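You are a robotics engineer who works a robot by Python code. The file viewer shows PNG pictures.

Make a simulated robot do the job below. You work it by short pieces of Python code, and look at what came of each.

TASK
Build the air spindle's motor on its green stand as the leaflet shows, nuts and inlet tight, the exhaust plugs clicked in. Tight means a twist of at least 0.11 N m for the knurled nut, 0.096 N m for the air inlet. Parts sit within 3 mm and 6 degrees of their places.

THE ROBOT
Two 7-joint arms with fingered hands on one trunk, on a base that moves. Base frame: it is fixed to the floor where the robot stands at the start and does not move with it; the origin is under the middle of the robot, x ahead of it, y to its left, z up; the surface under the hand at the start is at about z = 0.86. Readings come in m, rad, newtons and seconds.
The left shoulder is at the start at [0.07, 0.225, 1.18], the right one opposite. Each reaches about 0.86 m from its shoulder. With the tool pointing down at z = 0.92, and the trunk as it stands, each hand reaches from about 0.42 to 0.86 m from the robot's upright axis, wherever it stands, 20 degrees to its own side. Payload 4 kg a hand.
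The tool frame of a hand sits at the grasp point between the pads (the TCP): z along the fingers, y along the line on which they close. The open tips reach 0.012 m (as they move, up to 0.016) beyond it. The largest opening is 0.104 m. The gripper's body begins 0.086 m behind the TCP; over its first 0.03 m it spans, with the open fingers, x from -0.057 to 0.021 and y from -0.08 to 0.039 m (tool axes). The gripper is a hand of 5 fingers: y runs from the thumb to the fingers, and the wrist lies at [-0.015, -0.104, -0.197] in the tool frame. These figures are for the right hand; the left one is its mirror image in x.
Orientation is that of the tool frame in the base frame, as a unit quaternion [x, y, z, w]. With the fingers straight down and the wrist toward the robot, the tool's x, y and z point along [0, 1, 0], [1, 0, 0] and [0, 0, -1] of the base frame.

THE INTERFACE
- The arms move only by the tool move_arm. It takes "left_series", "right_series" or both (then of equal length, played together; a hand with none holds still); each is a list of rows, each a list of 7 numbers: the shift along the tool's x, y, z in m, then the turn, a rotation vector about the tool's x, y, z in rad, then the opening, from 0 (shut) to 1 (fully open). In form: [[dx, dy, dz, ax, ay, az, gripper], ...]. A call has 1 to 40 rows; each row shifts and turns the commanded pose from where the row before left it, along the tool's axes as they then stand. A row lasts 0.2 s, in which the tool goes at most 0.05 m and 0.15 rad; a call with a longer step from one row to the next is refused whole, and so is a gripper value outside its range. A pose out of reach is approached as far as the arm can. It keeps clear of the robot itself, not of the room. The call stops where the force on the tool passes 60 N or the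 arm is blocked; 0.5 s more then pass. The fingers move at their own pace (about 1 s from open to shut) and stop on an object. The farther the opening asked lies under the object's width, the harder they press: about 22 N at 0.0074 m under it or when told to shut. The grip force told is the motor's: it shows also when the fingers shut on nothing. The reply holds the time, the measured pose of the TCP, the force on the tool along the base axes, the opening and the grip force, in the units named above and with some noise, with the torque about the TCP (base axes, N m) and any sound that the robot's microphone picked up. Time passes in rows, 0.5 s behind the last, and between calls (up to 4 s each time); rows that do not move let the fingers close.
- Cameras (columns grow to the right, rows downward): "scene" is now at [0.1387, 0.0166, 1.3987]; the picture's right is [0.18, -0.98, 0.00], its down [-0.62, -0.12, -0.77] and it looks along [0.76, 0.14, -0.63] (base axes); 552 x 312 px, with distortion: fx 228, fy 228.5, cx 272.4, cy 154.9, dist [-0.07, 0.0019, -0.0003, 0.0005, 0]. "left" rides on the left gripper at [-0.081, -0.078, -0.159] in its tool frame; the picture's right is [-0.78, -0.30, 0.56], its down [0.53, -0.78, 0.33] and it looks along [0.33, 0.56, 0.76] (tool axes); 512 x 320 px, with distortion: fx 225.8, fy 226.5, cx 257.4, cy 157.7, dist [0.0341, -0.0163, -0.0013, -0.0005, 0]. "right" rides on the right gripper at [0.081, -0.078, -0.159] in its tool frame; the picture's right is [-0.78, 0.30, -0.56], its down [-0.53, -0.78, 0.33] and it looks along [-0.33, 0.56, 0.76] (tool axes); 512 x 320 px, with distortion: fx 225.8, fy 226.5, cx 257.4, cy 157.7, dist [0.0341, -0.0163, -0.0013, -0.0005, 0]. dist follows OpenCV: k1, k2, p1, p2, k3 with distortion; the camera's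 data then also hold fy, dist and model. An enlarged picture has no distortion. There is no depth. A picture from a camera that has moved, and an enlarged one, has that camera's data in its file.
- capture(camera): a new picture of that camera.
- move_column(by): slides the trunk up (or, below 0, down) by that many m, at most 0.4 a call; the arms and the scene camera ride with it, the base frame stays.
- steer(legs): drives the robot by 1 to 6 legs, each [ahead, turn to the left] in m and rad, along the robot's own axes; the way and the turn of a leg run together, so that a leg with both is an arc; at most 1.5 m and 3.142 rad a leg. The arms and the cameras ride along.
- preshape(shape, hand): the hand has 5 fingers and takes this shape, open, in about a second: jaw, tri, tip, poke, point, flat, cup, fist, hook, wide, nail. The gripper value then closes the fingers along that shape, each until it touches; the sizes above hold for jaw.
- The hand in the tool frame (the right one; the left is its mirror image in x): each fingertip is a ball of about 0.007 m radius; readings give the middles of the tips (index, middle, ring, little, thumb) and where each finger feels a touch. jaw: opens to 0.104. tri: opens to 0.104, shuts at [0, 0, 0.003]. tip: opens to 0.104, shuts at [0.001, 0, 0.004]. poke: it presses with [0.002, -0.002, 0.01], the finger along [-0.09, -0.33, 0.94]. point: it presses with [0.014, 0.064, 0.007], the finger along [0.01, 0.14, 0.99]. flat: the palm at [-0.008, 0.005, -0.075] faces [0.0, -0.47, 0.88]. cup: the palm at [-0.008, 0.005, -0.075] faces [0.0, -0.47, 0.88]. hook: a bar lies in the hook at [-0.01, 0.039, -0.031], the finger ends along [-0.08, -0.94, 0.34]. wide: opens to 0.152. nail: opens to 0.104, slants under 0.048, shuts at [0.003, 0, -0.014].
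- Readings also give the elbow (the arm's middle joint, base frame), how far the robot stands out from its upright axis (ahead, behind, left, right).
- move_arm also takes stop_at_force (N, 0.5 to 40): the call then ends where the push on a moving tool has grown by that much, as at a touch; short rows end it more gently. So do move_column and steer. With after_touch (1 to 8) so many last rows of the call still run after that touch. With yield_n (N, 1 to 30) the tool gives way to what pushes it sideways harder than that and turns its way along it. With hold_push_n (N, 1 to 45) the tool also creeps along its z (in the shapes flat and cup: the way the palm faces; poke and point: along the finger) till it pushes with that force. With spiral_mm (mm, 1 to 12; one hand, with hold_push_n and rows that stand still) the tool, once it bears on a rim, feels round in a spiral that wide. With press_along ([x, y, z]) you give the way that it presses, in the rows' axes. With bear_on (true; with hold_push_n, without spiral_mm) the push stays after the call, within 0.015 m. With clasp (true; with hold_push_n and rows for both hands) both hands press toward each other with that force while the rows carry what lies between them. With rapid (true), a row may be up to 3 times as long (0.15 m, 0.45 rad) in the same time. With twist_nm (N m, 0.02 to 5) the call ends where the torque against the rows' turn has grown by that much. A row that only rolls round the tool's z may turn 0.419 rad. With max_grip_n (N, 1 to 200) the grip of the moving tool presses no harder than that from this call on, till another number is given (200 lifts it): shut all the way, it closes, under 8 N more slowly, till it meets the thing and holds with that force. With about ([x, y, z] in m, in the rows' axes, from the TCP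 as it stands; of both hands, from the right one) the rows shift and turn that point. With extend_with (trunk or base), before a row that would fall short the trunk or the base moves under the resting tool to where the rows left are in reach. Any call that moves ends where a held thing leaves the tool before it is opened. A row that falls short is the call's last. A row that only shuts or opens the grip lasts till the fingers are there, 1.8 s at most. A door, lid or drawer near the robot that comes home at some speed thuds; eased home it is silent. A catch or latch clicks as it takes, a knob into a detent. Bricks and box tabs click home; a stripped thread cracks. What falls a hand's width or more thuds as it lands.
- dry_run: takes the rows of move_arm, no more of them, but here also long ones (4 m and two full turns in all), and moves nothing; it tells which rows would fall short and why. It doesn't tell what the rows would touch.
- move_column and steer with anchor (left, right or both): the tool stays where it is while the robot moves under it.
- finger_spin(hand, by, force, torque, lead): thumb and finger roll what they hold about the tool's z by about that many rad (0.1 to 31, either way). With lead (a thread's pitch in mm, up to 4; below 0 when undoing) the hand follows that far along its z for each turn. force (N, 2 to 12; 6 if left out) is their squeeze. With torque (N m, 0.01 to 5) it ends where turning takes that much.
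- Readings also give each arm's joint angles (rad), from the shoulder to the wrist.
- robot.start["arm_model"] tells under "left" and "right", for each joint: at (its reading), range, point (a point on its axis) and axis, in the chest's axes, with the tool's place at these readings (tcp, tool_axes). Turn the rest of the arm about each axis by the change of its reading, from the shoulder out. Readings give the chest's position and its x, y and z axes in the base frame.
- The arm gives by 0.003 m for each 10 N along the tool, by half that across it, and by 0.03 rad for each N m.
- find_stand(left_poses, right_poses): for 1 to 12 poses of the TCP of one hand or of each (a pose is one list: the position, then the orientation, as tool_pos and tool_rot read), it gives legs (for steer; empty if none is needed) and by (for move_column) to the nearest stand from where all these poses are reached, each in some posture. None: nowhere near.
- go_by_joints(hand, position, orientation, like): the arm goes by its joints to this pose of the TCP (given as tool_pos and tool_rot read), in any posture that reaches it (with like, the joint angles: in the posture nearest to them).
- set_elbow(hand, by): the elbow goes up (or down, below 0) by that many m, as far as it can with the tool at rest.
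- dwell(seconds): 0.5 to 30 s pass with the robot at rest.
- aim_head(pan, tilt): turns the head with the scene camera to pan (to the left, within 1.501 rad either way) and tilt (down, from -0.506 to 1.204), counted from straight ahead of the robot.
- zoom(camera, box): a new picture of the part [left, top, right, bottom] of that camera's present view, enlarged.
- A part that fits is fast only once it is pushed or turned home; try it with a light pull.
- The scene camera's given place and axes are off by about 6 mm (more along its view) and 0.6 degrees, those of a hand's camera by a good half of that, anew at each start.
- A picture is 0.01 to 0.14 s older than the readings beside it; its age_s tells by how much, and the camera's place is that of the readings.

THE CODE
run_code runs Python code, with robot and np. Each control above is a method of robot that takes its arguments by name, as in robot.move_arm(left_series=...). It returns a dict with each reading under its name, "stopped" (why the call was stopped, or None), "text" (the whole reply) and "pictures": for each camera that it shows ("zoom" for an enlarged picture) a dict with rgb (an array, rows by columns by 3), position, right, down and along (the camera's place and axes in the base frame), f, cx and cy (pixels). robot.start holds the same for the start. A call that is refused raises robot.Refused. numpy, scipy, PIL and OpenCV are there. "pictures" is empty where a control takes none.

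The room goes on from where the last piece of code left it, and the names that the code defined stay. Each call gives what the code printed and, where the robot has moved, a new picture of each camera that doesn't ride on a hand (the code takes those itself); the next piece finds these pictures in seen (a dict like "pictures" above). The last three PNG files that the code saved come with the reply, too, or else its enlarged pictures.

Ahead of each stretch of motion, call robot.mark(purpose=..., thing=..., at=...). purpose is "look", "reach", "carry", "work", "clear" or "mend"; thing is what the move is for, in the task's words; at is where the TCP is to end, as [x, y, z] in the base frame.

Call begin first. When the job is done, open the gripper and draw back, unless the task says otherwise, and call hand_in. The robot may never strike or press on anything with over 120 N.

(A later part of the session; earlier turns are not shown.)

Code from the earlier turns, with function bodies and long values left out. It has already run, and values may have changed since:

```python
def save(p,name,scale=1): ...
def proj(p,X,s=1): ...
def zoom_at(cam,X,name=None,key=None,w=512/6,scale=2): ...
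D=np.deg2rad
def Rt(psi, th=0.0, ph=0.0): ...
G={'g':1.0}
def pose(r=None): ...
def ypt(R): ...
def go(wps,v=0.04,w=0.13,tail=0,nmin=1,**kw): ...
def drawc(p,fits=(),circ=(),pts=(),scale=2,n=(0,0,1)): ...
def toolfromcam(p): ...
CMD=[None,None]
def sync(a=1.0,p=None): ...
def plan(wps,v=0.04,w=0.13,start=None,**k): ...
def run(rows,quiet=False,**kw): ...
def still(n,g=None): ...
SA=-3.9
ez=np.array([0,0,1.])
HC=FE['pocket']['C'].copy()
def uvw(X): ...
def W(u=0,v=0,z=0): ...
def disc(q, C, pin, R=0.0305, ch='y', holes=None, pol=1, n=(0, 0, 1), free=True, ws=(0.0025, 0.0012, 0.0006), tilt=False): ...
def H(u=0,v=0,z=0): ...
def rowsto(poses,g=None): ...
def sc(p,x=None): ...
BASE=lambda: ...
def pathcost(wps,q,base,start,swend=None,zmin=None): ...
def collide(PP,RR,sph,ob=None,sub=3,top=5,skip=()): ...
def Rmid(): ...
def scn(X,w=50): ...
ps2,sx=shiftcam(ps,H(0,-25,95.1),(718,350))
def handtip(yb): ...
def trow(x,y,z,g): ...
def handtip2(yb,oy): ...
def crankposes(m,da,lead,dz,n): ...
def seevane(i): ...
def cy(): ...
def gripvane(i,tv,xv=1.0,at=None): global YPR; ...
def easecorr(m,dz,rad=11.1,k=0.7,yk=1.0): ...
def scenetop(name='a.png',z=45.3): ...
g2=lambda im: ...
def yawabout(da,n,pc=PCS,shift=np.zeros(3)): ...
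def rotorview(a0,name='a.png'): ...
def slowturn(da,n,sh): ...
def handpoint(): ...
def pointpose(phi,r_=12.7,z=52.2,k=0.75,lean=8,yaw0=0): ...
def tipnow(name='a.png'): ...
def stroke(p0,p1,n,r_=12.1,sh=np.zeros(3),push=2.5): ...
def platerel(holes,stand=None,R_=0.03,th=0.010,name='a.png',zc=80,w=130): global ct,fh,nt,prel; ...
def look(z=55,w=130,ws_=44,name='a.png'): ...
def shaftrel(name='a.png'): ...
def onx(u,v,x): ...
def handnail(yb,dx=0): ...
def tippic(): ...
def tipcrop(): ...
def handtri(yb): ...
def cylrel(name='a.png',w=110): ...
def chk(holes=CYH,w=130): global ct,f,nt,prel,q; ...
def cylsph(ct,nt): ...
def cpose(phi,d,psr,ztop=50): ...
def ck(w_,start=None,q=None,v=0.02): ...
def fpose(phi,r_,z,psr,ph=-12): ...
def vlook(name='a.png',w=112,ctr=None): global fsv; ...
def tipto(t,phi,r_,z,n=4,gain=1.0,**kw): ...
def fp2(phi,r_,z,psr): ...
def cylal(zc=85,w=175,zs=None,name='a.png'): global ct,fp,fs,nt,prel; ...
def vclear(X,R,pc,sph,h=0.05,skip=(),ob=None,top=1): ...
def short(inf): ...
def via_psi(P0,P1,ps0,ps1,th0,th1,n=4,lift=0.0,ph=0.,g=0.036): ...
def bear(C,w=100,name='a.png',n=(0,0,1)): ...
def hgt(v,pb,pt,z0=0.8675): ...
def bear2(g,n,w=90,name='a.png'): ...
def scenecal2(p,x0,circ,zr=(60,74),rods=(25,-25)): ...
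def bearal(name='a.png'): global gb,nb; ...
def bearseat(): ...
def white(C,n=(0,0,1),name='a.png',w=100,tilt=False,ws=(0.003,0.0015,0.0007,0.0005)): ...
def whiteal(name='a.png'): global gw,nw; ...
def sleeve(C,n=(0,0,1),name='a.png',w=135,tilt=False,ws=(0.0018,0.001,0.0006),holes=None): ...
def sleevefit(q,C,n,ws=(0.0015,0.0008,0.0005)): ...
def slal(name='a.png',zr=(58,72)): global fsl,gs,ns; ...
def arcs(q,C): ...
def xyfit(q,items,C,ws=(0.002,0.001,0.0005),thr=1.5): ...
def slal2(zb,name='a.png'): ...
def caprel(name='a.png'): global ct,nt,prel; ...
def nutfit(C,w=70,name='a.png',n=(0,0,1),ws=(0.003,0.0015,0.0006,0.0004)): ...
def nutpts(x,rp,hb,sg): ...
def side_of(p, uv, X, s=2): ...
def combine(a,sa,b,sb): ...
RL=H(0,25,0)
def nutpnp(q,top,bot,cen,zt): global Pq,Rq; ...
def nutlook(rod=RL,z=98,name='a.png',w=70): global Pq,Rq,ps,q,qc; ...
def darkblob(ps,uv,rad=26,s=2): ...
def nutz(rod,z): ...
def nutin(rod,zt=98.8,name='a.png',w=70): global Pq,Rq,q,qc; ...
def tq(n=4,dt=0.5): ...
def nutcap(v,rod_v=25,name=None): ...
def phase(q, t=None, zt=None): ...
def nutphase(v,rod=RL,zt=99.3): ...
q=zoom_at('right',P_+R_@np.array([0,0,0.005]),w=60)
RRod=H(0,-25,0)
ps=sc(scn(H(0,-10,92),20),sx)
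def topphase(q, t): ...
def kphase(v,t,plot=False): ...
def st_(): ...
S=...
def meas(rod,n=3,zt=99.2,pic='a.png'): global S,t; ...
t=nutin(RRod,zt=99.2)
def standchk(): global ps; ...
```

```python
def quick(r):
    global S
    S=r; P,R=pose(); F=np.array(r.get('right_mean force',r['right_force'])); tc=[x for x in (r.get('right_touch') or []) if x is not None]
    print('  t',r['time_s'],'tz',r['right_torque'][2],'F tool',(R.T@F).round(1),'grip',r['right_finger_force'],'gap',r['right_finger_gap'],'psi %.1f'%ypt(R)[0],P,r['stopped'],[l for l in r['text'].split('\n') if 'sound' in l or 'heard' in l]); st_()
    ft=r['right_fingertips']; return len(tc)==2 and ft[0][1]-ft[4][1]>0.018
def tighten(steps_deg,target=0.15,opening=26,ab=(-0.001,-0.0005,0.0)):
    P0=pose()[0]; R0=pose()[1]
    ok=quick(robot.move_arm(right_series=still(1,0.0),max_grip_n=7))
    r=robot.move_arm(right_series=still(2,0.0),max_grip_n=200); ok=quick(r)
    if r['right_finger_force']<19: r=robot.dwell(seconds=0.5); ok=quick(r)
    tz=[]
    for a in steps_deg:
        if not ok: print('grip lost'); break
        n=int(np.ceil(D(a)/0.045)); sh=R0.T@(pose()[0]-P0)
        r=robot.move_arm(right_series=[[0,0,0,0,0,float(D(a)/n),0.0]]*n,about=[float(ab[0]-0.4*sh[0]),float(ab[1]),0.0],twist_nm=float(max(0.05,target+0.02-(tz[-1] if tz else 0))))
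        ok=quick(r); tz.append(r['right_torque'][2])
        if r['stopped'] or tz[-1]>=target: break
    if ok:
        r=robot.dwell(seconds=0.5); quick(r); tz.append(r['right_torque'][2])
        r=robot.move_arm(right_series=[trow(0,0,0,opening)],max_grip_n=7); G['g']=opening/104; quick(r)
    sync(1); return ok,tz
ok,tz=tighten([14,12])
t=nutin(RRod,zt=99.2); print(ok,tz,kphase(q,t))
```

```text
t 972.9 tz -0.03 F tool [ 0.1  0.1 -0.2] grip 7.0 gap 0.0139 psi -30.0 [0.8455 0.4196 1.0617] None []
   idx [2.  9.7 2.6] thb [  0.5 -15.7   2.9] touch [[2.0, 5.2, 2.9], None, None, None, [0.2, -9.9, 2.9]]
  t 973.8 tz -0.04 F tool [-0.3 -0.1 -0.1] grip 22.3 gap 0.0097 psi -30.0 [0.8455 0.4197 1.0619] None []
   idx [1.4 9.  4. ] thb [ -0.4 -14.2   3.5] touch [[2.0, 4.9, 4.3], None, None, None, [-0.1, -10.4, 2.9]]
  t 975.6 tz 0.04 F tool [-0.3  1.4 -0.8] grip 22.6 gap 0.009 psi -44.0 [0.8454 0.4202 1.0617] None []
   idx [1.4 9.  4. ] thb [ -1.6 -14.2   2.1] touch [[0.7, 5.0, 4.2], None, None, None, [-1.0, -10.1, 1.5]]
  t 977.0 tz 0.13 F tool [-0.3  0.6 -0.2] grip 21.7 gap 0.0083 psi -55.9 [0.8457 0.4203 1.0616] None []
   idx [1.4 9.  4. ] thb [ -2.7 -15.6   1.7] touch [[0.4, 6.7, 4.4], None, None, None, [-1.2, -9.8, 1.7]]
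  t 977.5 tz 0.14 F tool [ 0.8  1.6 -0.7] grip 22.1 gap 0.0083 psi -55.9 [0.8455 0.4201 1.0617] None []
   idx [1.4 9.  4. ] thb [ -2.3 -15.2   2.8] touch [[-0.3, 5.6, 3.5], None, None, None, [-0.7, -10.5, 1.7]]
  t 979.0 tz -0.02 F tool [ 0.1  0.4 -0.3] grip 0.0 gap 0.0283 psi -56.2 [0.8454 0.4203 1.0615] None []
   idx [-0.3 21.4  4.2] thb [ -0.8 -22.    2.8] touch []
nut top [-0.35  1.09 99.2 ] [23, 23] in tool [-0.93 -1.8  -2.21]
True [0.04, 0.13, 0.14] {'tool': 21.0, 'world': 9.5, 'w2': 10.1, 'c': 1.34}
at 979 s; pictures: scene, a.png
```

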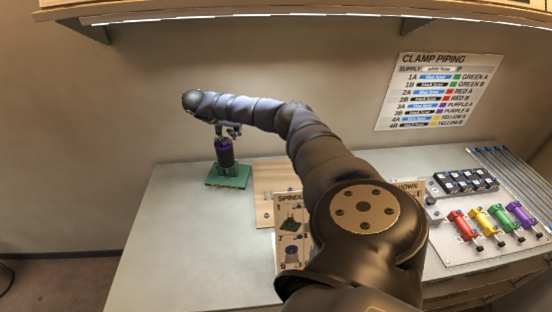

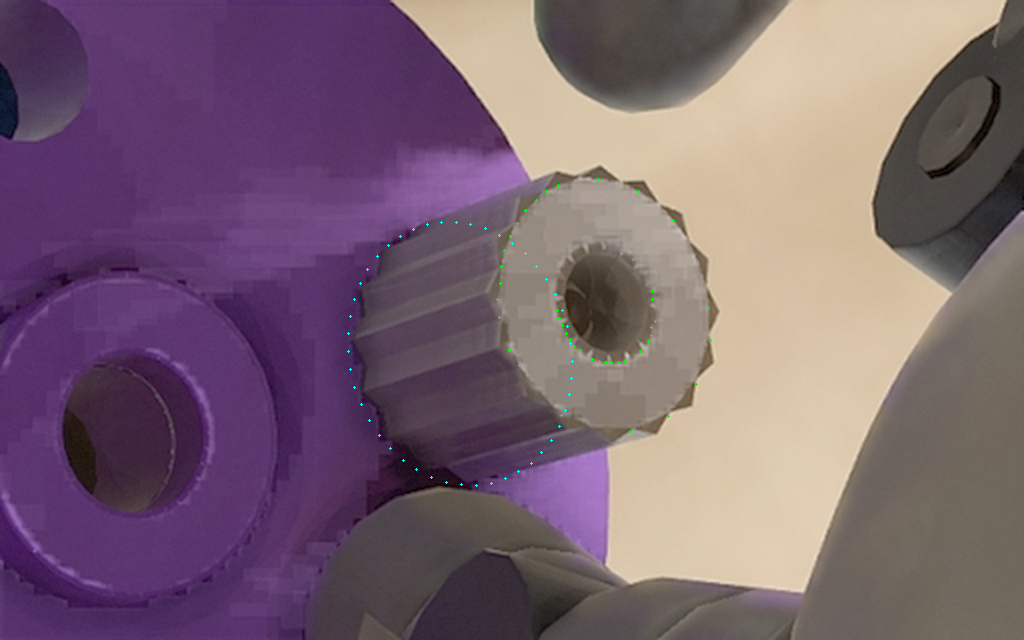

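```python
A=np.array([-0.0004,-0.0018,0.0]); R_=CMD[1]
r=run(rowsto(yawabout(36,5,A,shift=R_@np.array([-0.0005,0,0])),0.024),stop_at_force=5); st_()
t=nutin(RRod,zt=99.2,name='b.png'); print(kphase(q,t))
assert abs(t[0]-0.0003)<0.0009 and t[2]<-0.0008
ok,tz=tighten([24,6,5],target=0.175)
t=nutin(RRod,zt=99.2); print(ok,tz,kphase(q,t))
```

```text
time_s 980.5 | stopped None | right_tool_pos [0.8434, 0.4218, 1.0609] | right_force [-0.4, 0.0, 0.0] | right_torque [0.0, 0.03, 0.01] | right_finger_gap 0.0251 | right_finger_force 0.0 | right_joint angles [1.189, 1.148, -1.306, 1.358, -2.353, 1.393, -1.628] | 
  >> right joints allow a turn about the tool's z of: [1.222, -1.047]
  >> stops so far: 1
  meas-cmd mm [-2.1  0.8 -0.6] deg [-0.73 -0.26  0.13] ypt [-20.04, -0.57, -0.02] swivel,clear (-1.5, 0.12)
   idx [-0.3 19.2  3.9] thb [  0.3 -20.2   3.1] touch []
nut top [-2.25  1.7  99.2 ] [29, 24] in tool [ 0.68 -1.63 -2.56]
{'tool': 13.0, 'world': 10.5, 'w2': 11.0, 'c': 1.34}
  t 982.0 tz 0.03 F tool [ 0.3  0.2 -0.2] grip 6.5 gap 0.0104 psi -20.1 [0.8437 0.4221 1.061 ] None []
   idx [ 0.6 10.9  4.1] thb [ -0.5 -14.7   3. ] touch [[0.0, 6.2, 3.7], None, None, None, [0.6, -10.0, 2.8]]
  t 982.8 tz -0.03 F tool [ 0.  -0.3 -0.1] grip 21.7 gap 0.0086 psi -20.1 [0.8435 0.4222 1.0609] None []
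   idx [0.5 9.9 4.5] thb [ -1.4 -14.4   3.3] touch [[0.3, 6.1, 3.3], None, None, None, [-0.1, -9.1, 3.1]]
  t 985.3 tz 0.08 F tool [-0.8 -0.2  0. ] grip 21.9 gap 0.0078 psi -44.0 [0.8435 0.4219 1.061 ] None []
   idx [0.5 9.9 4.5] thb [ -2.6 -14.1   2.9] touch [[1.1, 6.3, 3.9], None, None, None, [-2.2, -8.8, 3.3]]
  t 986.4 tz 0.11 F tool [-1.5 -2.6 -0.2] grip 22.0 gap 0.0084 psi -49.6 [0.8453 0.42   1.0624] None []
   idx [0.8 8.5 3.5] thb [ -1.8 -15.6   3.7] touch [[-0.1, 5.2, 3.2], None, None, None, [-2.3, -9.2, 3.3]]
  t 987.1 tz 0.14 F tool [-0.7 -0.   0. ] grip 22.3 gap 0.0068 psi -54.4 [0.8449 0.4201 1.0625] None []
   idx [0.9 8.8 4.3] thb [ -2.1 -14.    3.1] touch [[-0.2, 6.1, 4.2], None, None, None, [-1.3, -10.0, 3.6]]
  t 987.6 tz 0.13 F tool [-1.  -0.6 -0.1] grip 22.1 gap 0.0068 psi -54.7 [0.8448 0.4201 1.0625] None []
   idx [0.9 8.8 4.3] thb [ -2.1 -14.    3.1] touch [[-0.6, 5.8, 3.6], None, None, None, [-0.8, -10.3, 2.7]]
  t 989.1 tz -0.03 F tool [-0.2  0.2  0.1] grip 0.0 gap 0.026 psi -55.0 [0.845  0.4203 1.0624] None []
   idx [-0.1 20.4  4.3] thb [  0.1 -21.4   2.6] touch []
nut top [-1.67  0.13 99.2 ] [26, 21] in tool [-1.3  -1.3  -1.08]
True [0.08, 0.11, 0.14, 0.13] {'tool': 7.5, 'world': 17.4, 'w2': 15.7, 'c': 1.37}
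at 989 s; pictures: scene, b.png, a.png
```

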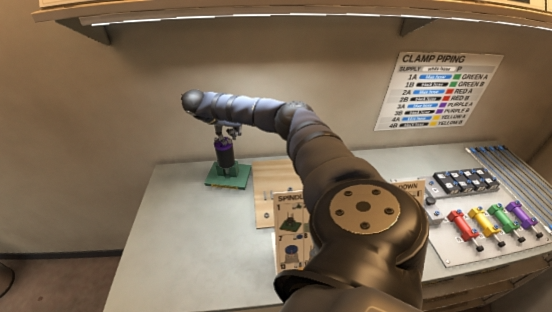

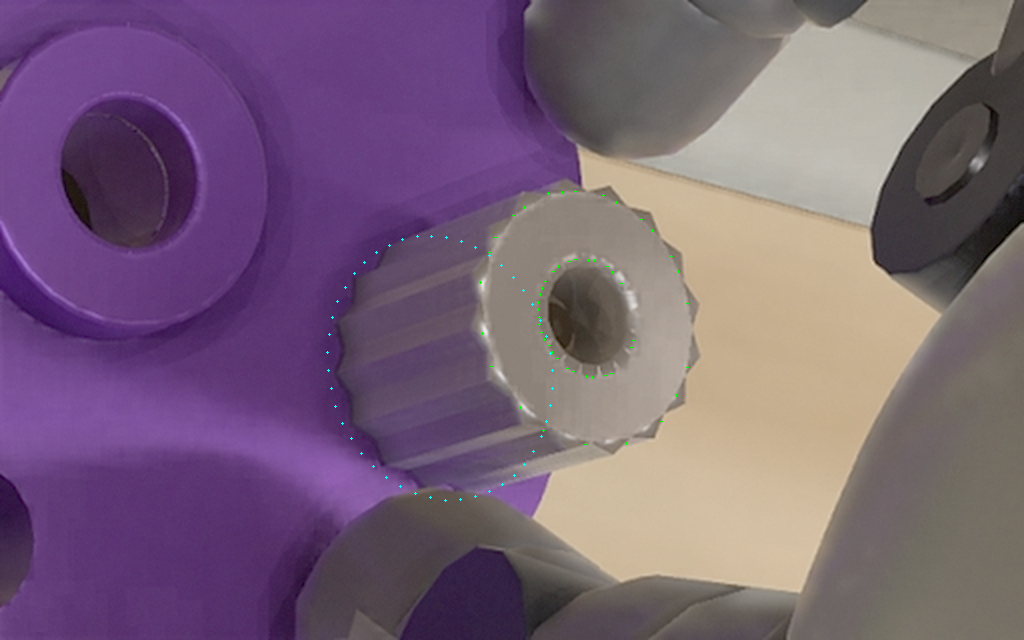

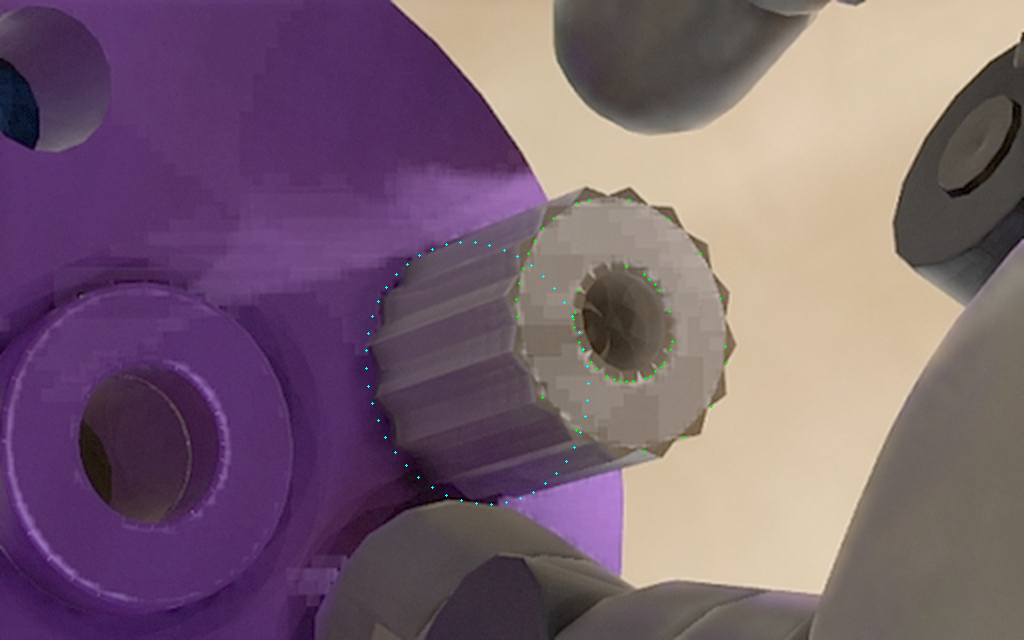

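```python
NG=np.array([0.0005,-0.0017,-0.0020]); Xn=H(-1.3,25+0.8,99.2); Rg=Rt(8); Pg=Xn-Rg@NG
robot.mark(purpose='reach',thing='knurled nut (first)',at=[float(x) for x in Pg])
w_=[(CMD[0]+ez*0.016,CMD[1],0.028),((CMD[0]+Pg)/2+ez*0.028,Rt(-24),0.028),(Pg+ez*0.022,Rt(4),0.028),(Pg+ez*0.011,Rg,0.027)]
inf=pathcost(w_,np.array(S['right_joint angles']),BASE(),(CMD[0].copy(),CMD[1].copy()))[1]; print(short(inf))
rows,PP,RR=plan(w_,0.015,0.13); cl=collide(PP,RR,handtip(21),top=3,skip=('table','housing')); print(cl); assert cl[0][1]>1.5 and inf['mg']>0.05
r=go(w_,v=0.015,w=0.13,tail=1,stop_at_force=None) if False else go(w_,v=0.015,w=0.13,tail=1)
t=nutin(RL,zt=99.2); print(kphase(q,t))
```

```text
{'n': 10.0, 'mg': 0.26, 'elb': -0.082, 'clr': 0.116, 'err': 0.0, 'wall': 0.036, 'sw': -2.0, 'q': array([ 1.21,  1.15, -1.3 ,  1.3 , -2.24,  1.09, -2.11])}
[('nutR', np.float64(6.0), 1, [0.0, -22.0, 3.0]), ('nutL', np.float64(7.5), 11, [0.0, -22.0, 3.0]), ('boss', np.float64(8.1), 1, [0.0, -22.0, 3.0])]
time_s 991.7 | stopped None | right_tool_pos [0.8586, 0.4682, 1.0716] | right_force [-0.5, 0.0, 0.3] | right_torque [0.02, -0.03, -0.01] | right_finger_gap 0.0263 | right_finger_force 0.1 | right_joint angles [1.211, 1.14, -1.297, 1.297, -2.243, 1.096, -2.117] | 
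  >> right joints allow a turn about the tool's z of: [1.396, -0.524]
  >> stops so far: 1
  meas-cmd mm [-0.2 -0.6 -0.6] deg [-0.26  0.23  0.35] ypt [8.35, -0.22, 0.26] swivel,clear (-2.4, 0.122)
nut top [-0.58 -0.11 99.2 ] [29, 34] in tool [1.17 0.31 9.1 ]
{'tool': 4.0, 'world': 18.1, 'w2': 18.3, 'c': 1.26}
at 992 s; pictures: scene, a.png
```

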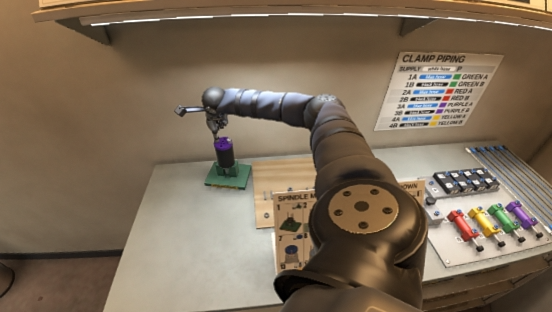

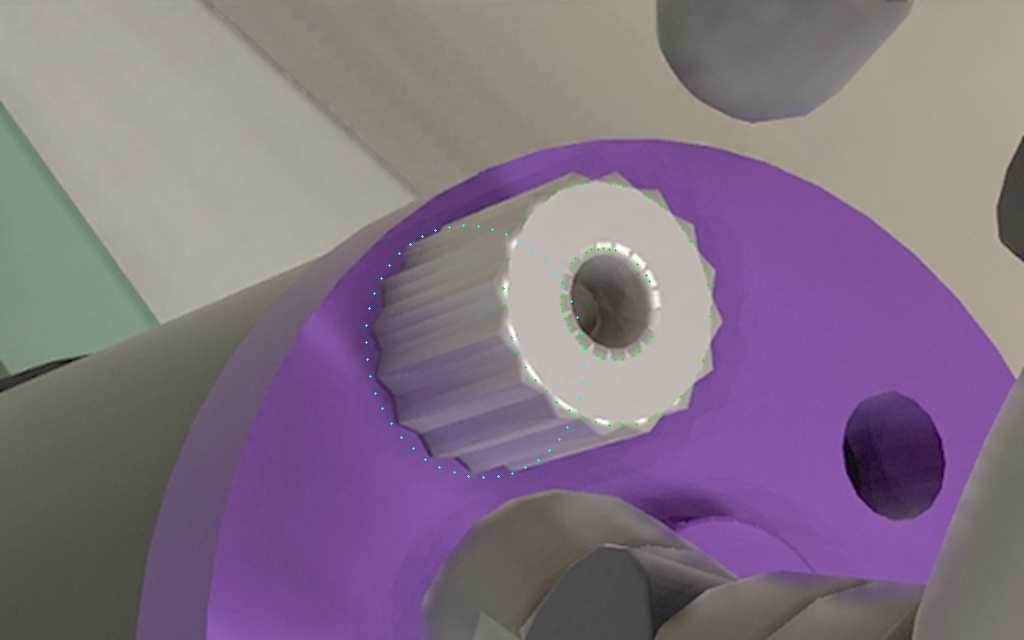

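```python
r=run([trow(0.45,1.0,4.6,26),trow(0.25,0.6,3.6,25),trow(0,0,2.0,24)]+still(1,0.024),stop_at_force=3); st_()
t=nutin(RL,zt=99.2); print(kphase(q,t))
```

```text
time_s 992.7 | stopped None | right_tool_pos [0.8609, 0.469, 1.061] | right_force [-0.6, 0.3, 0.1] | right_torque [0.02, -0.05, -0.04] | right_finger_gap 0.024 | right_finger_force 0.1 | right_joint angles [1.196, 1.127, -1.3, 1.276, -2.25, 1.073, -2.11] | 
  >> right joints allow a turn about the tool's z of: [1.396, -0.524]
  >> stops so far: 1
  meas-cmd mm [ 0.7 -0.5 -0.8] deg [-0.17  0.15  0.07] ypt [8.19, -0.23, 0.26] swivel,clear (-2.0, 0.119)
   idx [ 0.2 18.6  4.8] thb [ -0.4 -20.8   2.6] touch []
nut top [-0.06  0.12 99.2 ] [33, 29] in tool [ 0.07 -1.39 -0.87]
{'tool': 3.5, 'world': 17.7, 'w2': 18.1, 'c': 1.27}
at 993 s; pictures: scene, a.png
```

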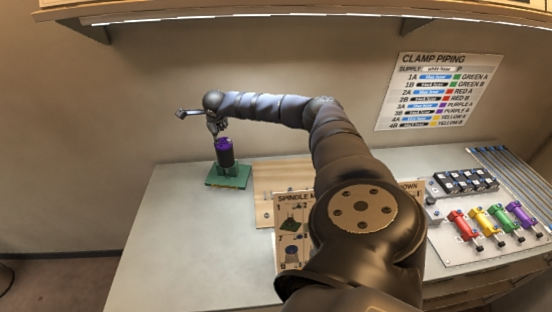

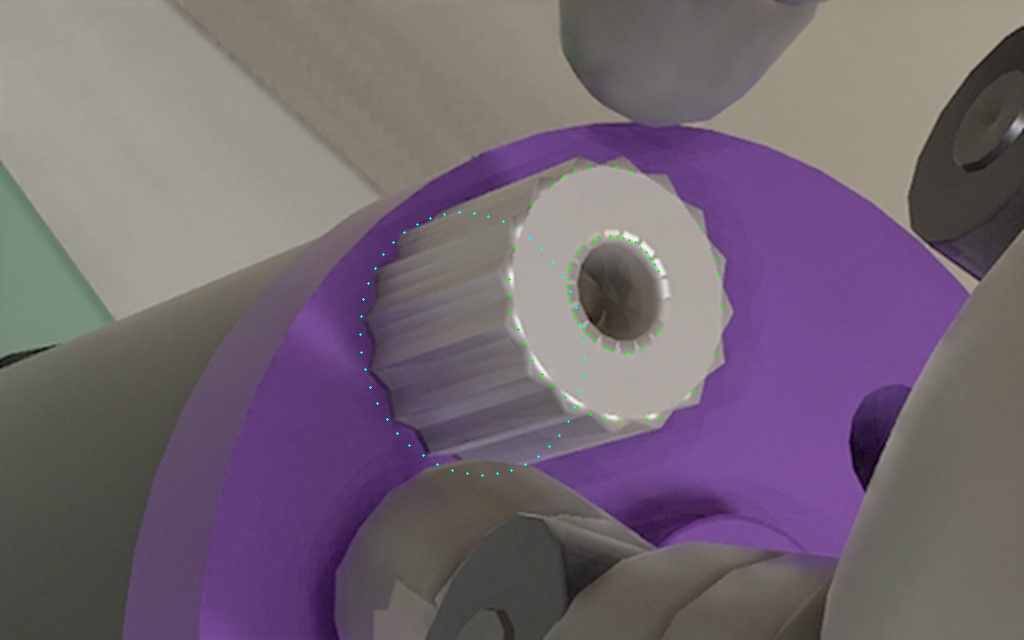

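```python
robot.mark(purpose='work',thing='knurled nut (first)',at=[float(x) for x in pose()[0]])
ok,tz=tighten([24,11,8,7,6],target=0.15,ab=(-0.0004,-0.0010,0.0))
t=nutin(RL,zt=99.2); print(ok,tz,kphase(q,t))
```

```text
t 994.0 tz 0.0 F tool [-0.1  0.  -0. ] grip 7.2 gap 0.0108 psi 8.2 [0.8611 0.4688 1.0606] None []
   idx [1.9 9.9 4.1] thb [  0.6 -16.3   2.8] touch [[0.8, 4.8, 3.9], None, None, None, [0.6, -9.8, 2.8]]
  t 994.9 tz -0.01 F tool [-0.8  0.5 -0. ] grip 21.9 gap 0.007 psi 8.3 [0.8609 0.4692 1.0607] None []
   idx [1.2 8.5 4.6] thb [  0.3 -15.5   2.7] touch [[1.3, 4.7, 4.3], None, None, None, [0.5, -9.8, 3.0]]
  t 997.2 tz 0.07 F tool [1.2 0.8 0.1] grip 21.8 gap 0.0022 psi -15.7 [0.8612 0.4695 1.0607] None []
   idx [1.9 5.2 4. ] thb [ -3.7 -11.    2.4] touch [[1.8, 5.2, 3.7], None, None, None, [-3.6, -9.7, 2.4]]
grip lost
nut top [-1.36  0.26 99.2 ] [24, 19] in tool [-1.05 -2.28 -1.85]
False [0.07] {'tool': 4.0, 'world': 19.8, 'w2': 21.3, 'c': 1.38}
at 997 s; pictures: scene, a.png
```

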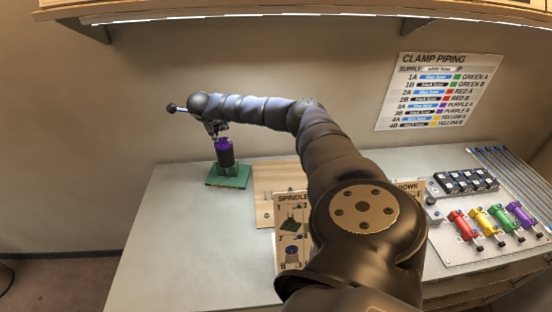

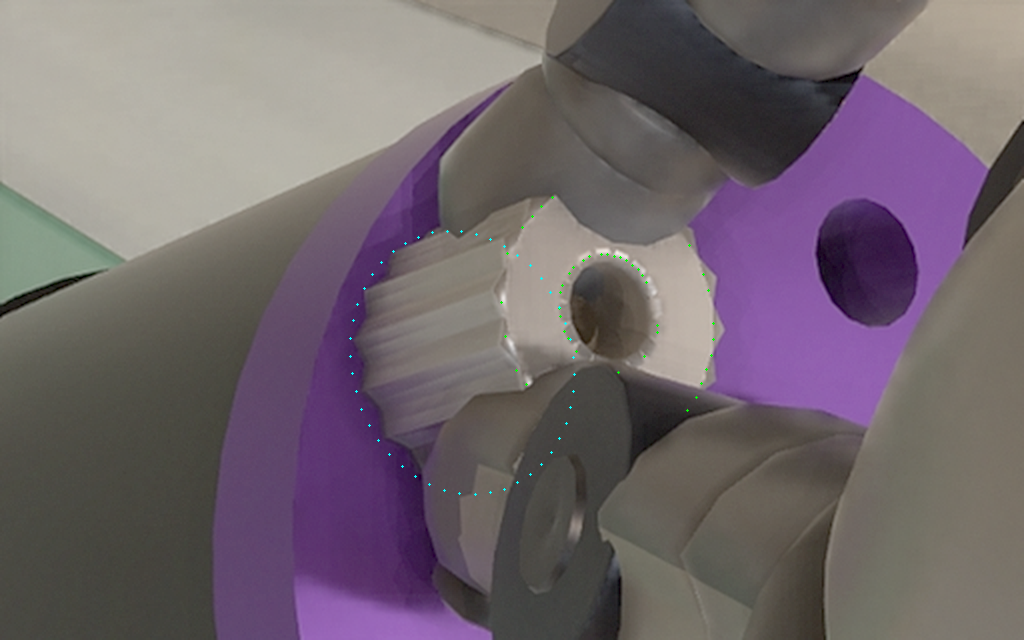

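```python
def quick(r):
    global S
    S=r; P,R=pose(); F=np.array(r.get('right_mean force',r['right_force'])); tc=[x for x in (r.get('right_touch') or []) if x is not None]
    print('  t',r['time_s'],'tz',r['right_torque'][2],'F tool',(R.T@F).round(1),'grip',r['right_finger_force'],'gap',r['right_finger_gap'],'psi %.1f'%ypt(R)[0],P,r['stopped'],[l for l in r['text'].split('\n') if 'sound' in l or 'heard' in l]); st_()
    ft=r['right_fingertips']; return len(tc)==2 and tc[0][1]-tc[1][1]>0.0115 and np.linalg.norm(F)<7
def turnon(steps_deg,target,ab,last=0.0,opening=26):
    tz=[last]; ok=True
    for a in steps_deg:
        n=int(np.ceil(D(a)/0.045))
        r=robot.move_arm(right_series=[[0,0,0,0,0,float(D(a)/n),0.0]]*n,about=[float(x) for x in ab],twist_nm=float(max(0.05,target+0.02-tz[-1])))
        ok=quick(r); tz.append(r['right_torque'][2])
        if r['stopped'] or tz[-1]>=target or not ok: break
    if ok:
        r=robot.dwell(seconds=0.5); quick(r); tz.append(r['right_torque'][2])
    r=robot.move_arm(right_series=[trow(0,0,0,opening)],max_grip_n=7); G['g']=opening/104; quick(r)
    sync(1); return ok,tz
ok,tz=turnon([11,9,8,7],0.15,(-0.0008,-0.0015,0.0),0.07)
t=nutin(RL,zt=99.2); print(ok,tz,kphase(q,t))
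```

```text
t 998.7 tz 0.13 F tool [ 1.3  0.7 -0.5] grip 22.2 gap 0.0027 psi -26.8 [0.8597 0.467  1.0616] None []
   idx [1.9 5.2 4. ] thb [ -0.4 -11.7   2.6] touch [[1.3, 5.1, 4.5], None, None, None, [0.0, -9.7, 3.1]]
  t 999.3 tz 0.13 F tool [ 1.7 -0.1 -0.7] grip 22.1 gap 0.0027 psi -26.6 [0.8596 0.4668 1.0616] stopped in row 1 (right hand): the torque grew by the amount asked; the commanded pose is now the measured one []
   idx [1.9 5.2 4. ] thb [  0.8 -11.6   2.4] touch [[1.1, 5.1, 2.1], None, None, None, [0.8, -11.5, 2.8]]
  t 999.8 tz 0.13 F tool [-0.4 -0.5 -0.6] grip 22.0 gap 0.0023 psi -26.6 [0.8594 0.4671 1.0617] None []
   idx [0.5 6.4 4.1] thb [  0.8 -11.6   2.4] touch [[0.8, 5.2, 3.9], None, None, None, [0.9, -9.7, 2.5]]
  t 1001.3 tz -0.02 F tool [-0.2 -0.1 -0.2] grip 0.0 gap 0.0277 psi -26.9 [0.8598 0.4673 1.0614] None []
   idx [-0.1 19.3  3.6] thb [ -0.3 -21.2   3. ] touch []
nut top [-1.19  1.21 99.2 ] [25, 33] in tool [-0.33 -1.95 -1.66]
True [0.07, 0.13, 0.13, 0.13] {'tool': 17.0, 'world': 21.5, 'w2': 22.2, 'c': 1.3}
at 1001 s; pictures: scene, a.png
```

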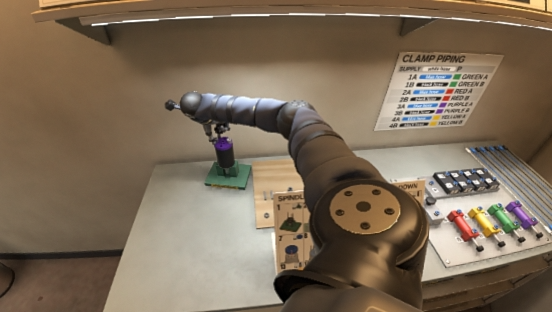

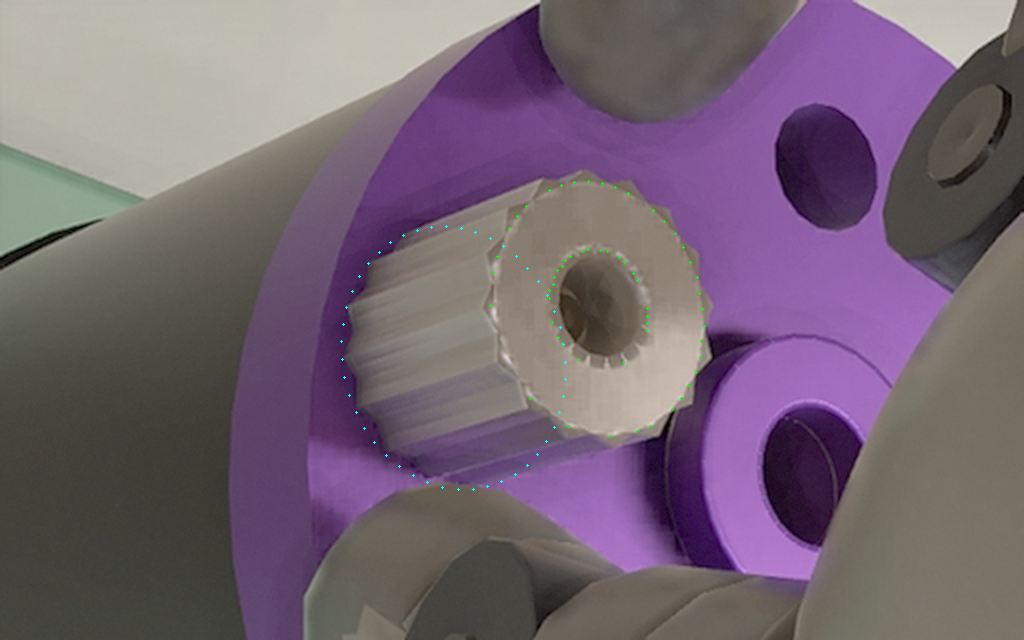

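```python
A=np.array([-0.0002,-0.0018,0.0]); R_=CMD[1]
r=run(rowsto(yawabout(20,3,A,shift=R_@np.array([-0.0005,0,0])),0.024),stop_at_force=5); st_()
t=nutin(RL,zt=99.2,name='b.png'); print(kphase(q,t))
assert abs(t[0]-0.0003)<0.0011 and t[2]<-0.0005
ok=quick(robot.move_arm(right_series=still(1,0.0),max_grip_n=7))
ok=quick(robot.move_arm(right_series=still(2,0.0),max_grip_n=200)); G['g']=0
snaps=[zoom_at('right',RL+ez*0.093,w=70)]; tz=[]
for a in(13,11,8,7,6):
    if not ok: break
    n=int(np.ceil(D(a)/0.045)); r=robot.move_arm(right_series=[[0,0,0,0,0,float(D(a)/n),0.0]]*n,about=[-0.0004,-0.0012,0.0],twist_nm=0.12); ok=quick(r); tz.append(r['right_torque'][2])
    snaps.append(zoom_at('right',RL+ez*0.093,w=70))
    if r['stopped'] or (len(tz)>1 and tz[-1]+tz[-2]>0.29) or tz[-1]>0.18: break
r=robot.move_arm(right_series=[trow(0,0,0,26)],max_grip_n=7); G['g']=26/104; quick(r); sync(1)
t=nutin(RL,zt=99.2); print(ok,tz,kphase(q,t))
for v in snaps: t_,_,_=nutphase(v); print(ypt(toolfromcam(v)[1])[0],(t_*1e3).round(1),kphase(v,t_))
```

```text
time_s 1002.7 | stopped None | right_tool_pos [0.8593, 0.4671, 1.0612] | right_force [-0.3, -0.6, 0.1] | right_torque [0.03, 0.02, 0.01] | right_finger_gap 0.0228 | right_finger_force 0.1 | right_joint angles [1.21, 1.066, -1.302, 1.25, -2.339, 1.246, -1.847] | 
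  >> right joints allow a turn about the tool's z of: [1.047, -0.873]
  >> stops so far: 1
  meas-cmd mm [-0.4 -0.4 -0.2] deg [-0.06  0.07 -0.06] ypt [-6.97, -0.01, 0.16] swivel,clear (-3.3, 0.115)
   idx [ 0.2 19.1  4.1] thb [ -0.3 -20.8   2.5] touch []
nut top [-1.08  1.09 99.2 ] [22, 33] in tool [ 1.17 -1.45 -2.5 ]
{'tool': 14.0, 'world': 20.9, 'w2': 21.6, 'c': 1.31}
  t 1004.0 tz 0.0 F tool [-0.8  0.2 -0.4] grip 4.5 gap 0.0072 psi -7.1 [0.8603 0.4665 1.0605] None []
   idx [0.7 7.2 3.5] thb [ -1.3 -11.6   2. ] touch [[1.1, 6.0, 2.9], None, None, None, [-0.5, -8.2, 1.4]]
  t 1004.9 tz -0.05 F tool [-4.5  3.1 -0.5] grip 22.0 gap 0.0038 psi -7.3 [0.864  0.4609 1.0607] None []
   idx [2.6 0.9 2.5] thb [-3.   5.8 -4.8] touch [[1.0, 2.9, 2.0], None, None, None, None]
  t 1008.2 tz 0.01 F tool [-0.3  0.4 -0.2] grip 0.1 gap 0.0263 psi -7.0 [0.8639 0.4614 1.062 ] None []
   idx [-0.5 21.3  4. ] thb [  0.  -20.5   2.8] touch []
nut top [-1.36  0.86 99.2 ] [23, 35] in tool [ 7.22 -5.74 -1.7 ]
False [] {'tool': 15.0, 'world': 21.9, 'w2': 21.4, 'c': 1.27}
-7.37 [ 6.4 -5.7 -2.5] {'tool': 13.5, 'world': 20.9, 'w2': 20.9, 'c': 1.41}
at 1008 s; pictures: scene, b.png, a.png
```

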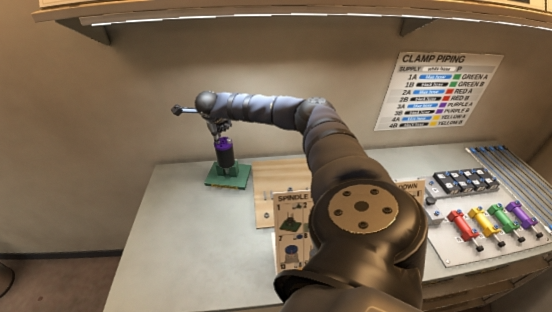

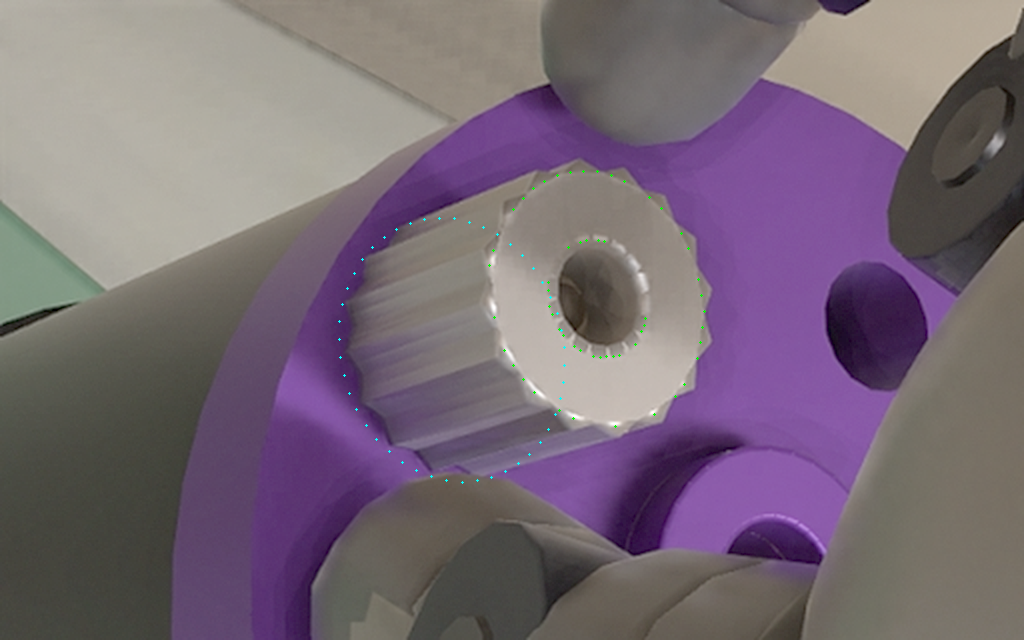

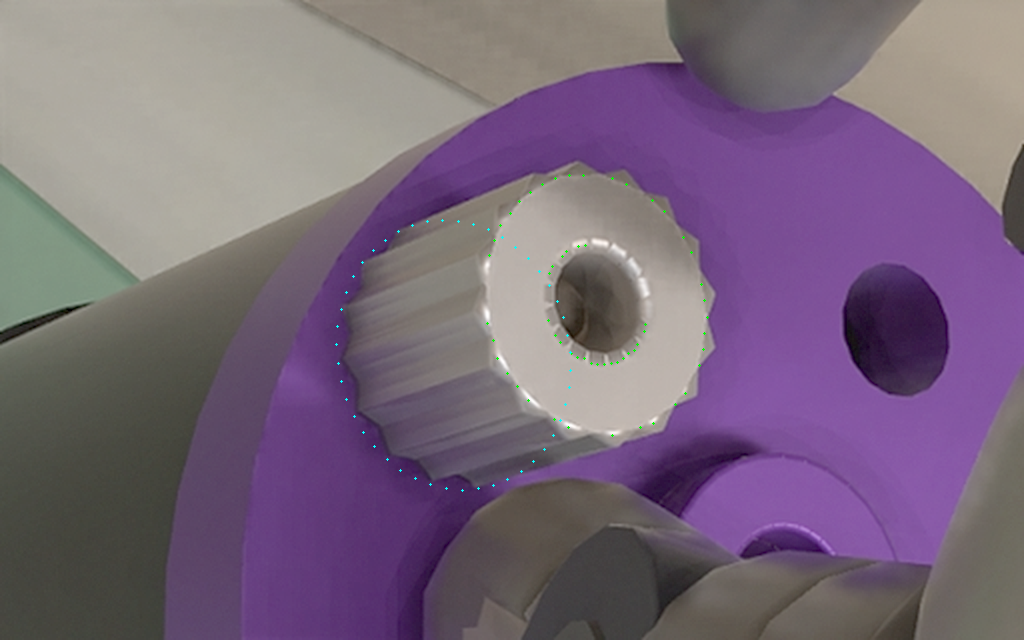

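```python
robot.mark(purpose='mend',thing='knurled nut (first; pinch slid off)',at=[float(x) for x in H(0,25,97.5)])
A=np.array([0.0005,-0.0018,0.0]); R_=CMD[1]
r=run(rowsto(yawabout(-18,3,A,shift=R_@np.array([0.0006,0,-0.0002])),0.026)+still(1,0.025),stop_at_force=5); st_(); sync(1)
t=nutin(RL,zt=99.2); print(kphase(q,t))
```

```text
time_s 1009.6 | stopped None | right_tool_pos [0.8587, 0.4696, 1.063] | right_force [-0.2, 0.8, -0.5] | right_torque [-0.01, -0.01, 0.0] | right_finger_gap 0.0255 | right_finger_force 0.1 | right_joint angles [1.237, 0.963, -1.299, 1.143, -2.388, 1.442, -1.607] | 
  >> right joints allow a turn about the tool's z of: [0.698, -1.047]
  >> stops so far: 1
  meas-cmd mm [-5.   8.1  0.8] deg [0.2  0.07 0.22] ypt [-24.75, -0.16, -0.03] swivel,clear (-5.4, 0.112)
   idx [-0.2 20.2  3.2] thb [  0.  -20.5   2.8] touch []
nut top [-1.77  1.46 99.2 ] [28, 29] in tool [-0.82 -1.65 -1.22]
{'tool': 19.0, 'world': 21.2, 'w2': 21.0, 'c': 1.27}
at 1010 s; pictures: scene, a.png
```

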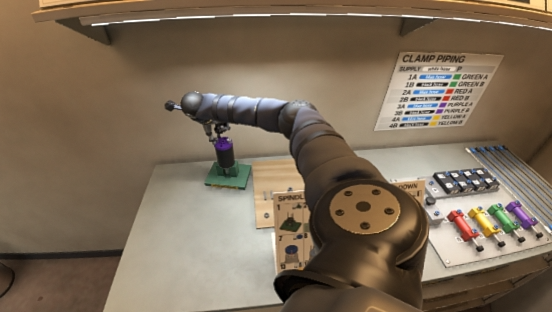

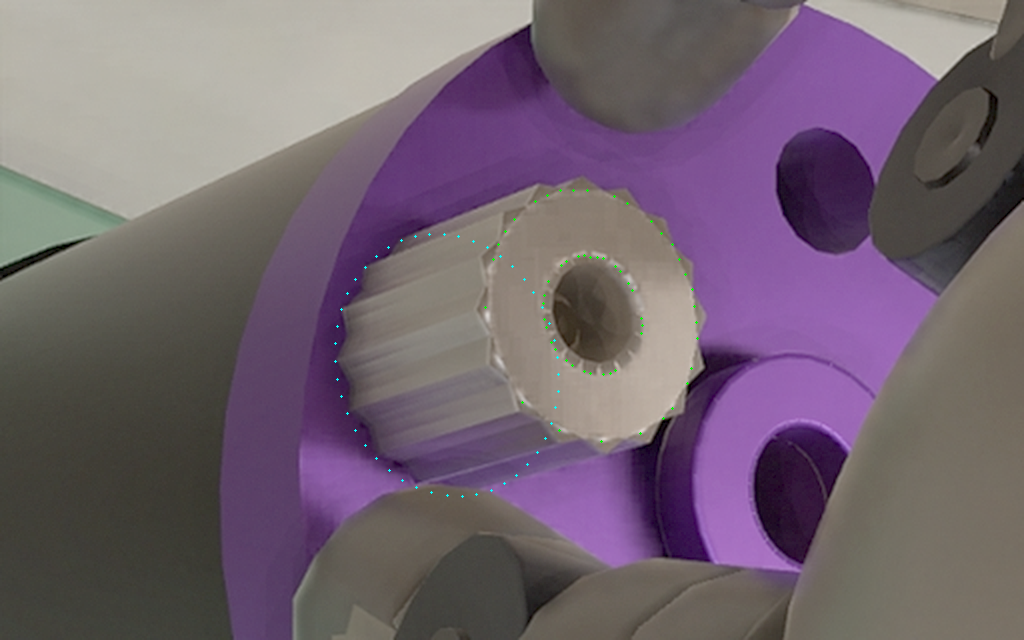

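```python
robot.mark(purpose='work',thing='knurled nut (first)',at=[float(x) for x in H(0,25,97.5)])
r=run([trow(-1.1,0,1.0,24)],max_grip_n=7); st_()
t=nutin(RL,zt=99.2,name='b.png')
assert abs(t[0]-0.0003)<0.0009
ok=quick(robot.move_arm(right_series=still(2,0.0),max_grip_n=7)); G['g']=0
t=nutin(RL,zt=99.2); print(kphase(q,t))
```

```text
time_s 1010.3 | stopped None | right_tool_pos [0.8591, 0.4669, 1.0596] | right_force [-0.6, -0.3, 0.6] | right_torque [0.07, 0.03, -0.04] | right_finger_gap 0.0248 | right_finger_force 0.0 | right_joint angles [1.234, 0.969, -1.3, 1.148, -2.388, 1.44, -1.606] | 
  >> right joints allow a turn about the tool's z of: [0.698, -1.047]
  >> stops so far: 1
  meas-cmd mm [ 0.9 -1.7 -2.4] deg [0. 0. 0.] ypt [-24.75, -0.16, -0.03] swivel,clear (-5.2, 0.112)
   idx [-0.8 19.1  4.1] thb [  1.2 -20.1   2.5] touch []
nut top [-2.45  0.69 99.2 ] [29, 25] in tool [ 1.83 -2.86 -2.86]
Traceback (most recent call last):
  File "code473", line 5, in <module>
    assert abs(t[0]-0.0003)<0.0009
           ^^^^^^^^^^^^^^^^^^^^^^^
AssertionError
at 1010 s; pictures: scene, b.png
```

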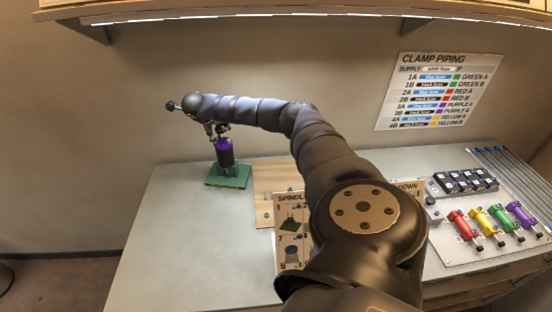

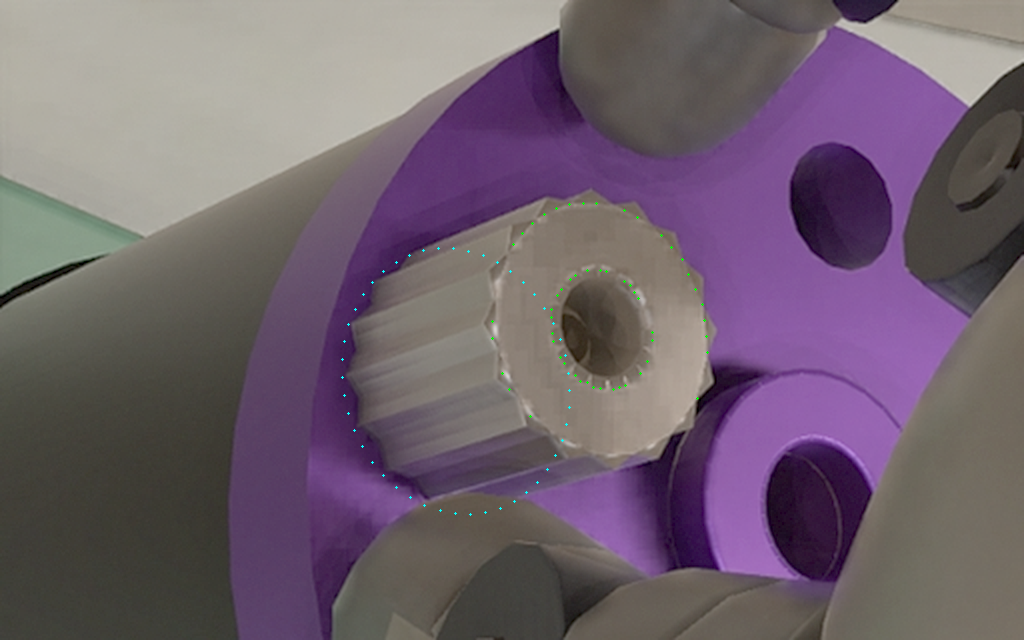

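```python
def nutin2(rv,name='a.png'):
    v=zoom_at('right',H(0,rv*0.5,88),w=115); Pv,Rv=toolfromcam(v); best=None
    hs=[(0.022,0,0.0043,0,'y',1),(0.022,180,0.0043,0,'y',1),(0,0,0.0345,0,'y',0),(0,0,0.00465,0.004,'y',1),(0,0,0.0087,0.004,'y',0)]
    for du,dv in((-1.5,1),(-0.5,0),(-2.5,0.5),(-1,2),(0.5,1)):
        fk=disc(v,H(du,dv,83),SA,holes=hs,ws=(0.0015,0.0008,0.0004),free=True)
        if best is None or sum(fk['cnt'])>sum(best['cnt']): best=fk
    fk=best; best=None
    for du in(-0.7,0,0.7):
        for dv in(-0.7,0,0.7):
            f_=disc(v,fk['C']+W(du,rv+dv,16),0,holes=[(0,0,0.00335,0,'y',0),(0,0,0.0073,0,'y',0)],free=False,ws=(0.0008,0.0004,0.0003))
            if best is None or sum(f_['cnt'])>sum(best['cnt']): best=f_
    t=Rv.T@(best['C']-Pv); print('cap',(uvw(fk['C']-HC)*1e3).round(2),round(fk['pin'],1),fk['cnt'],'nut-cap',(uvw(best['C']-fk['C'])*1e3).round(2),best['cnt'],'nut top in tool',(t*1e3).round(2))
    save({'rgb':g2(drawc(v,[fk,best]))},name); return t
t=nutin2(25)
```

```text
cap [-2.26 -0.05 82.11] -17.4 [48, 1, 27, 11, 16] nut-cap [ 0.28 25.16 16.  ] [32, 32] nut top in tool [ 1.31 -2.32 -1.77]
at 1010 s; pictures: a.png
```

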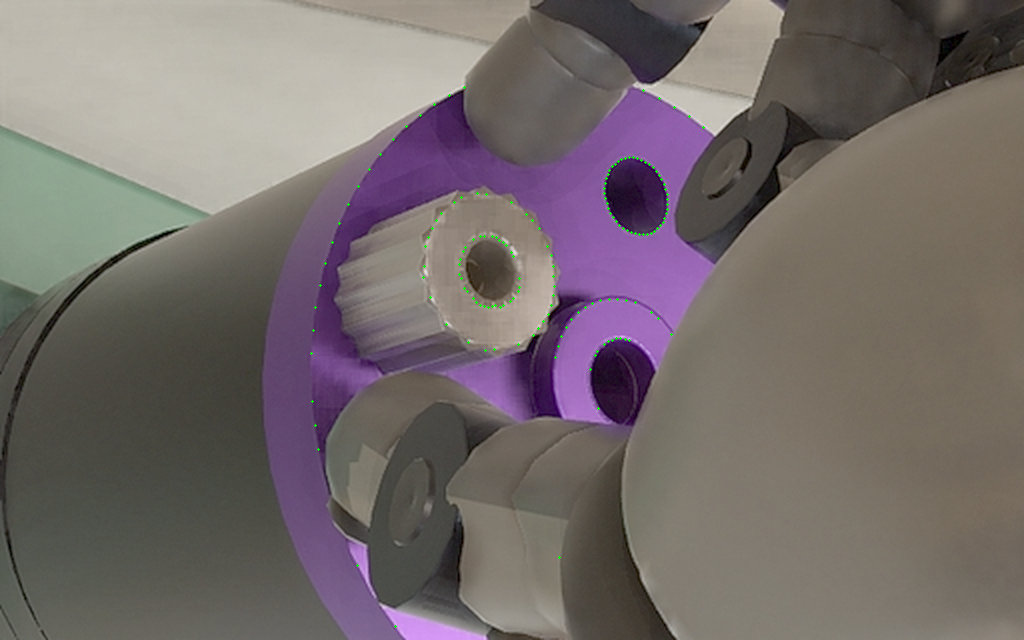

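```python
r=run([trow(0.8,-0.4,0,24)]); 
t=nutin2(25,'b.png')
assert -0.0005<t[0]<0.0008
ok=quick(robot.move_arm(right_series=still(2,0.0),max_grip_n=7)); G['g']=0
t=nutin(RL,zt=99.2); print(kphase(q,t))
```

```text
time_s 1010.8 | stopped None | right_tool_pos [0.8589, 0.4673, 1.0611] | right_force [-1.3, -1.2, 3.0] | right_torque [-0.03, -0.06, -0.03] | right_finger_gap 0.0242 | right_finger_force 0.1 | right_joint angles [1.234, 0.967, -1.3, 1.152, -2.389, 1.442, -1.602] | 
  >> right joints allow a turn about the tool's z of: [0.873, -1.047]
  >> stops so far: 1
  meas-cmd mm [ 0.7 -2.2 -0.9] deg [0. 0. 0.] ypt [-24.75, -0.16, -0.03] swivel,clear (-5.3, 0.112)
cap [-1.06  1.14 82.92] -17.3 [48, 4, 27, 21, 14] nut-cap [ 0.23 25.2  16.  ] [29, 39] nut top in tool [ 1.3  -1.14 -2.16]
Traceback (most recent call last):
  File "code475", line 4, in <module>
    assert -0.0005<t[0]<0.0008
           ^^^^^^^^^^^^^^^^^^^
AssertionError
at 1011 s; pictures: scene, b.png
```

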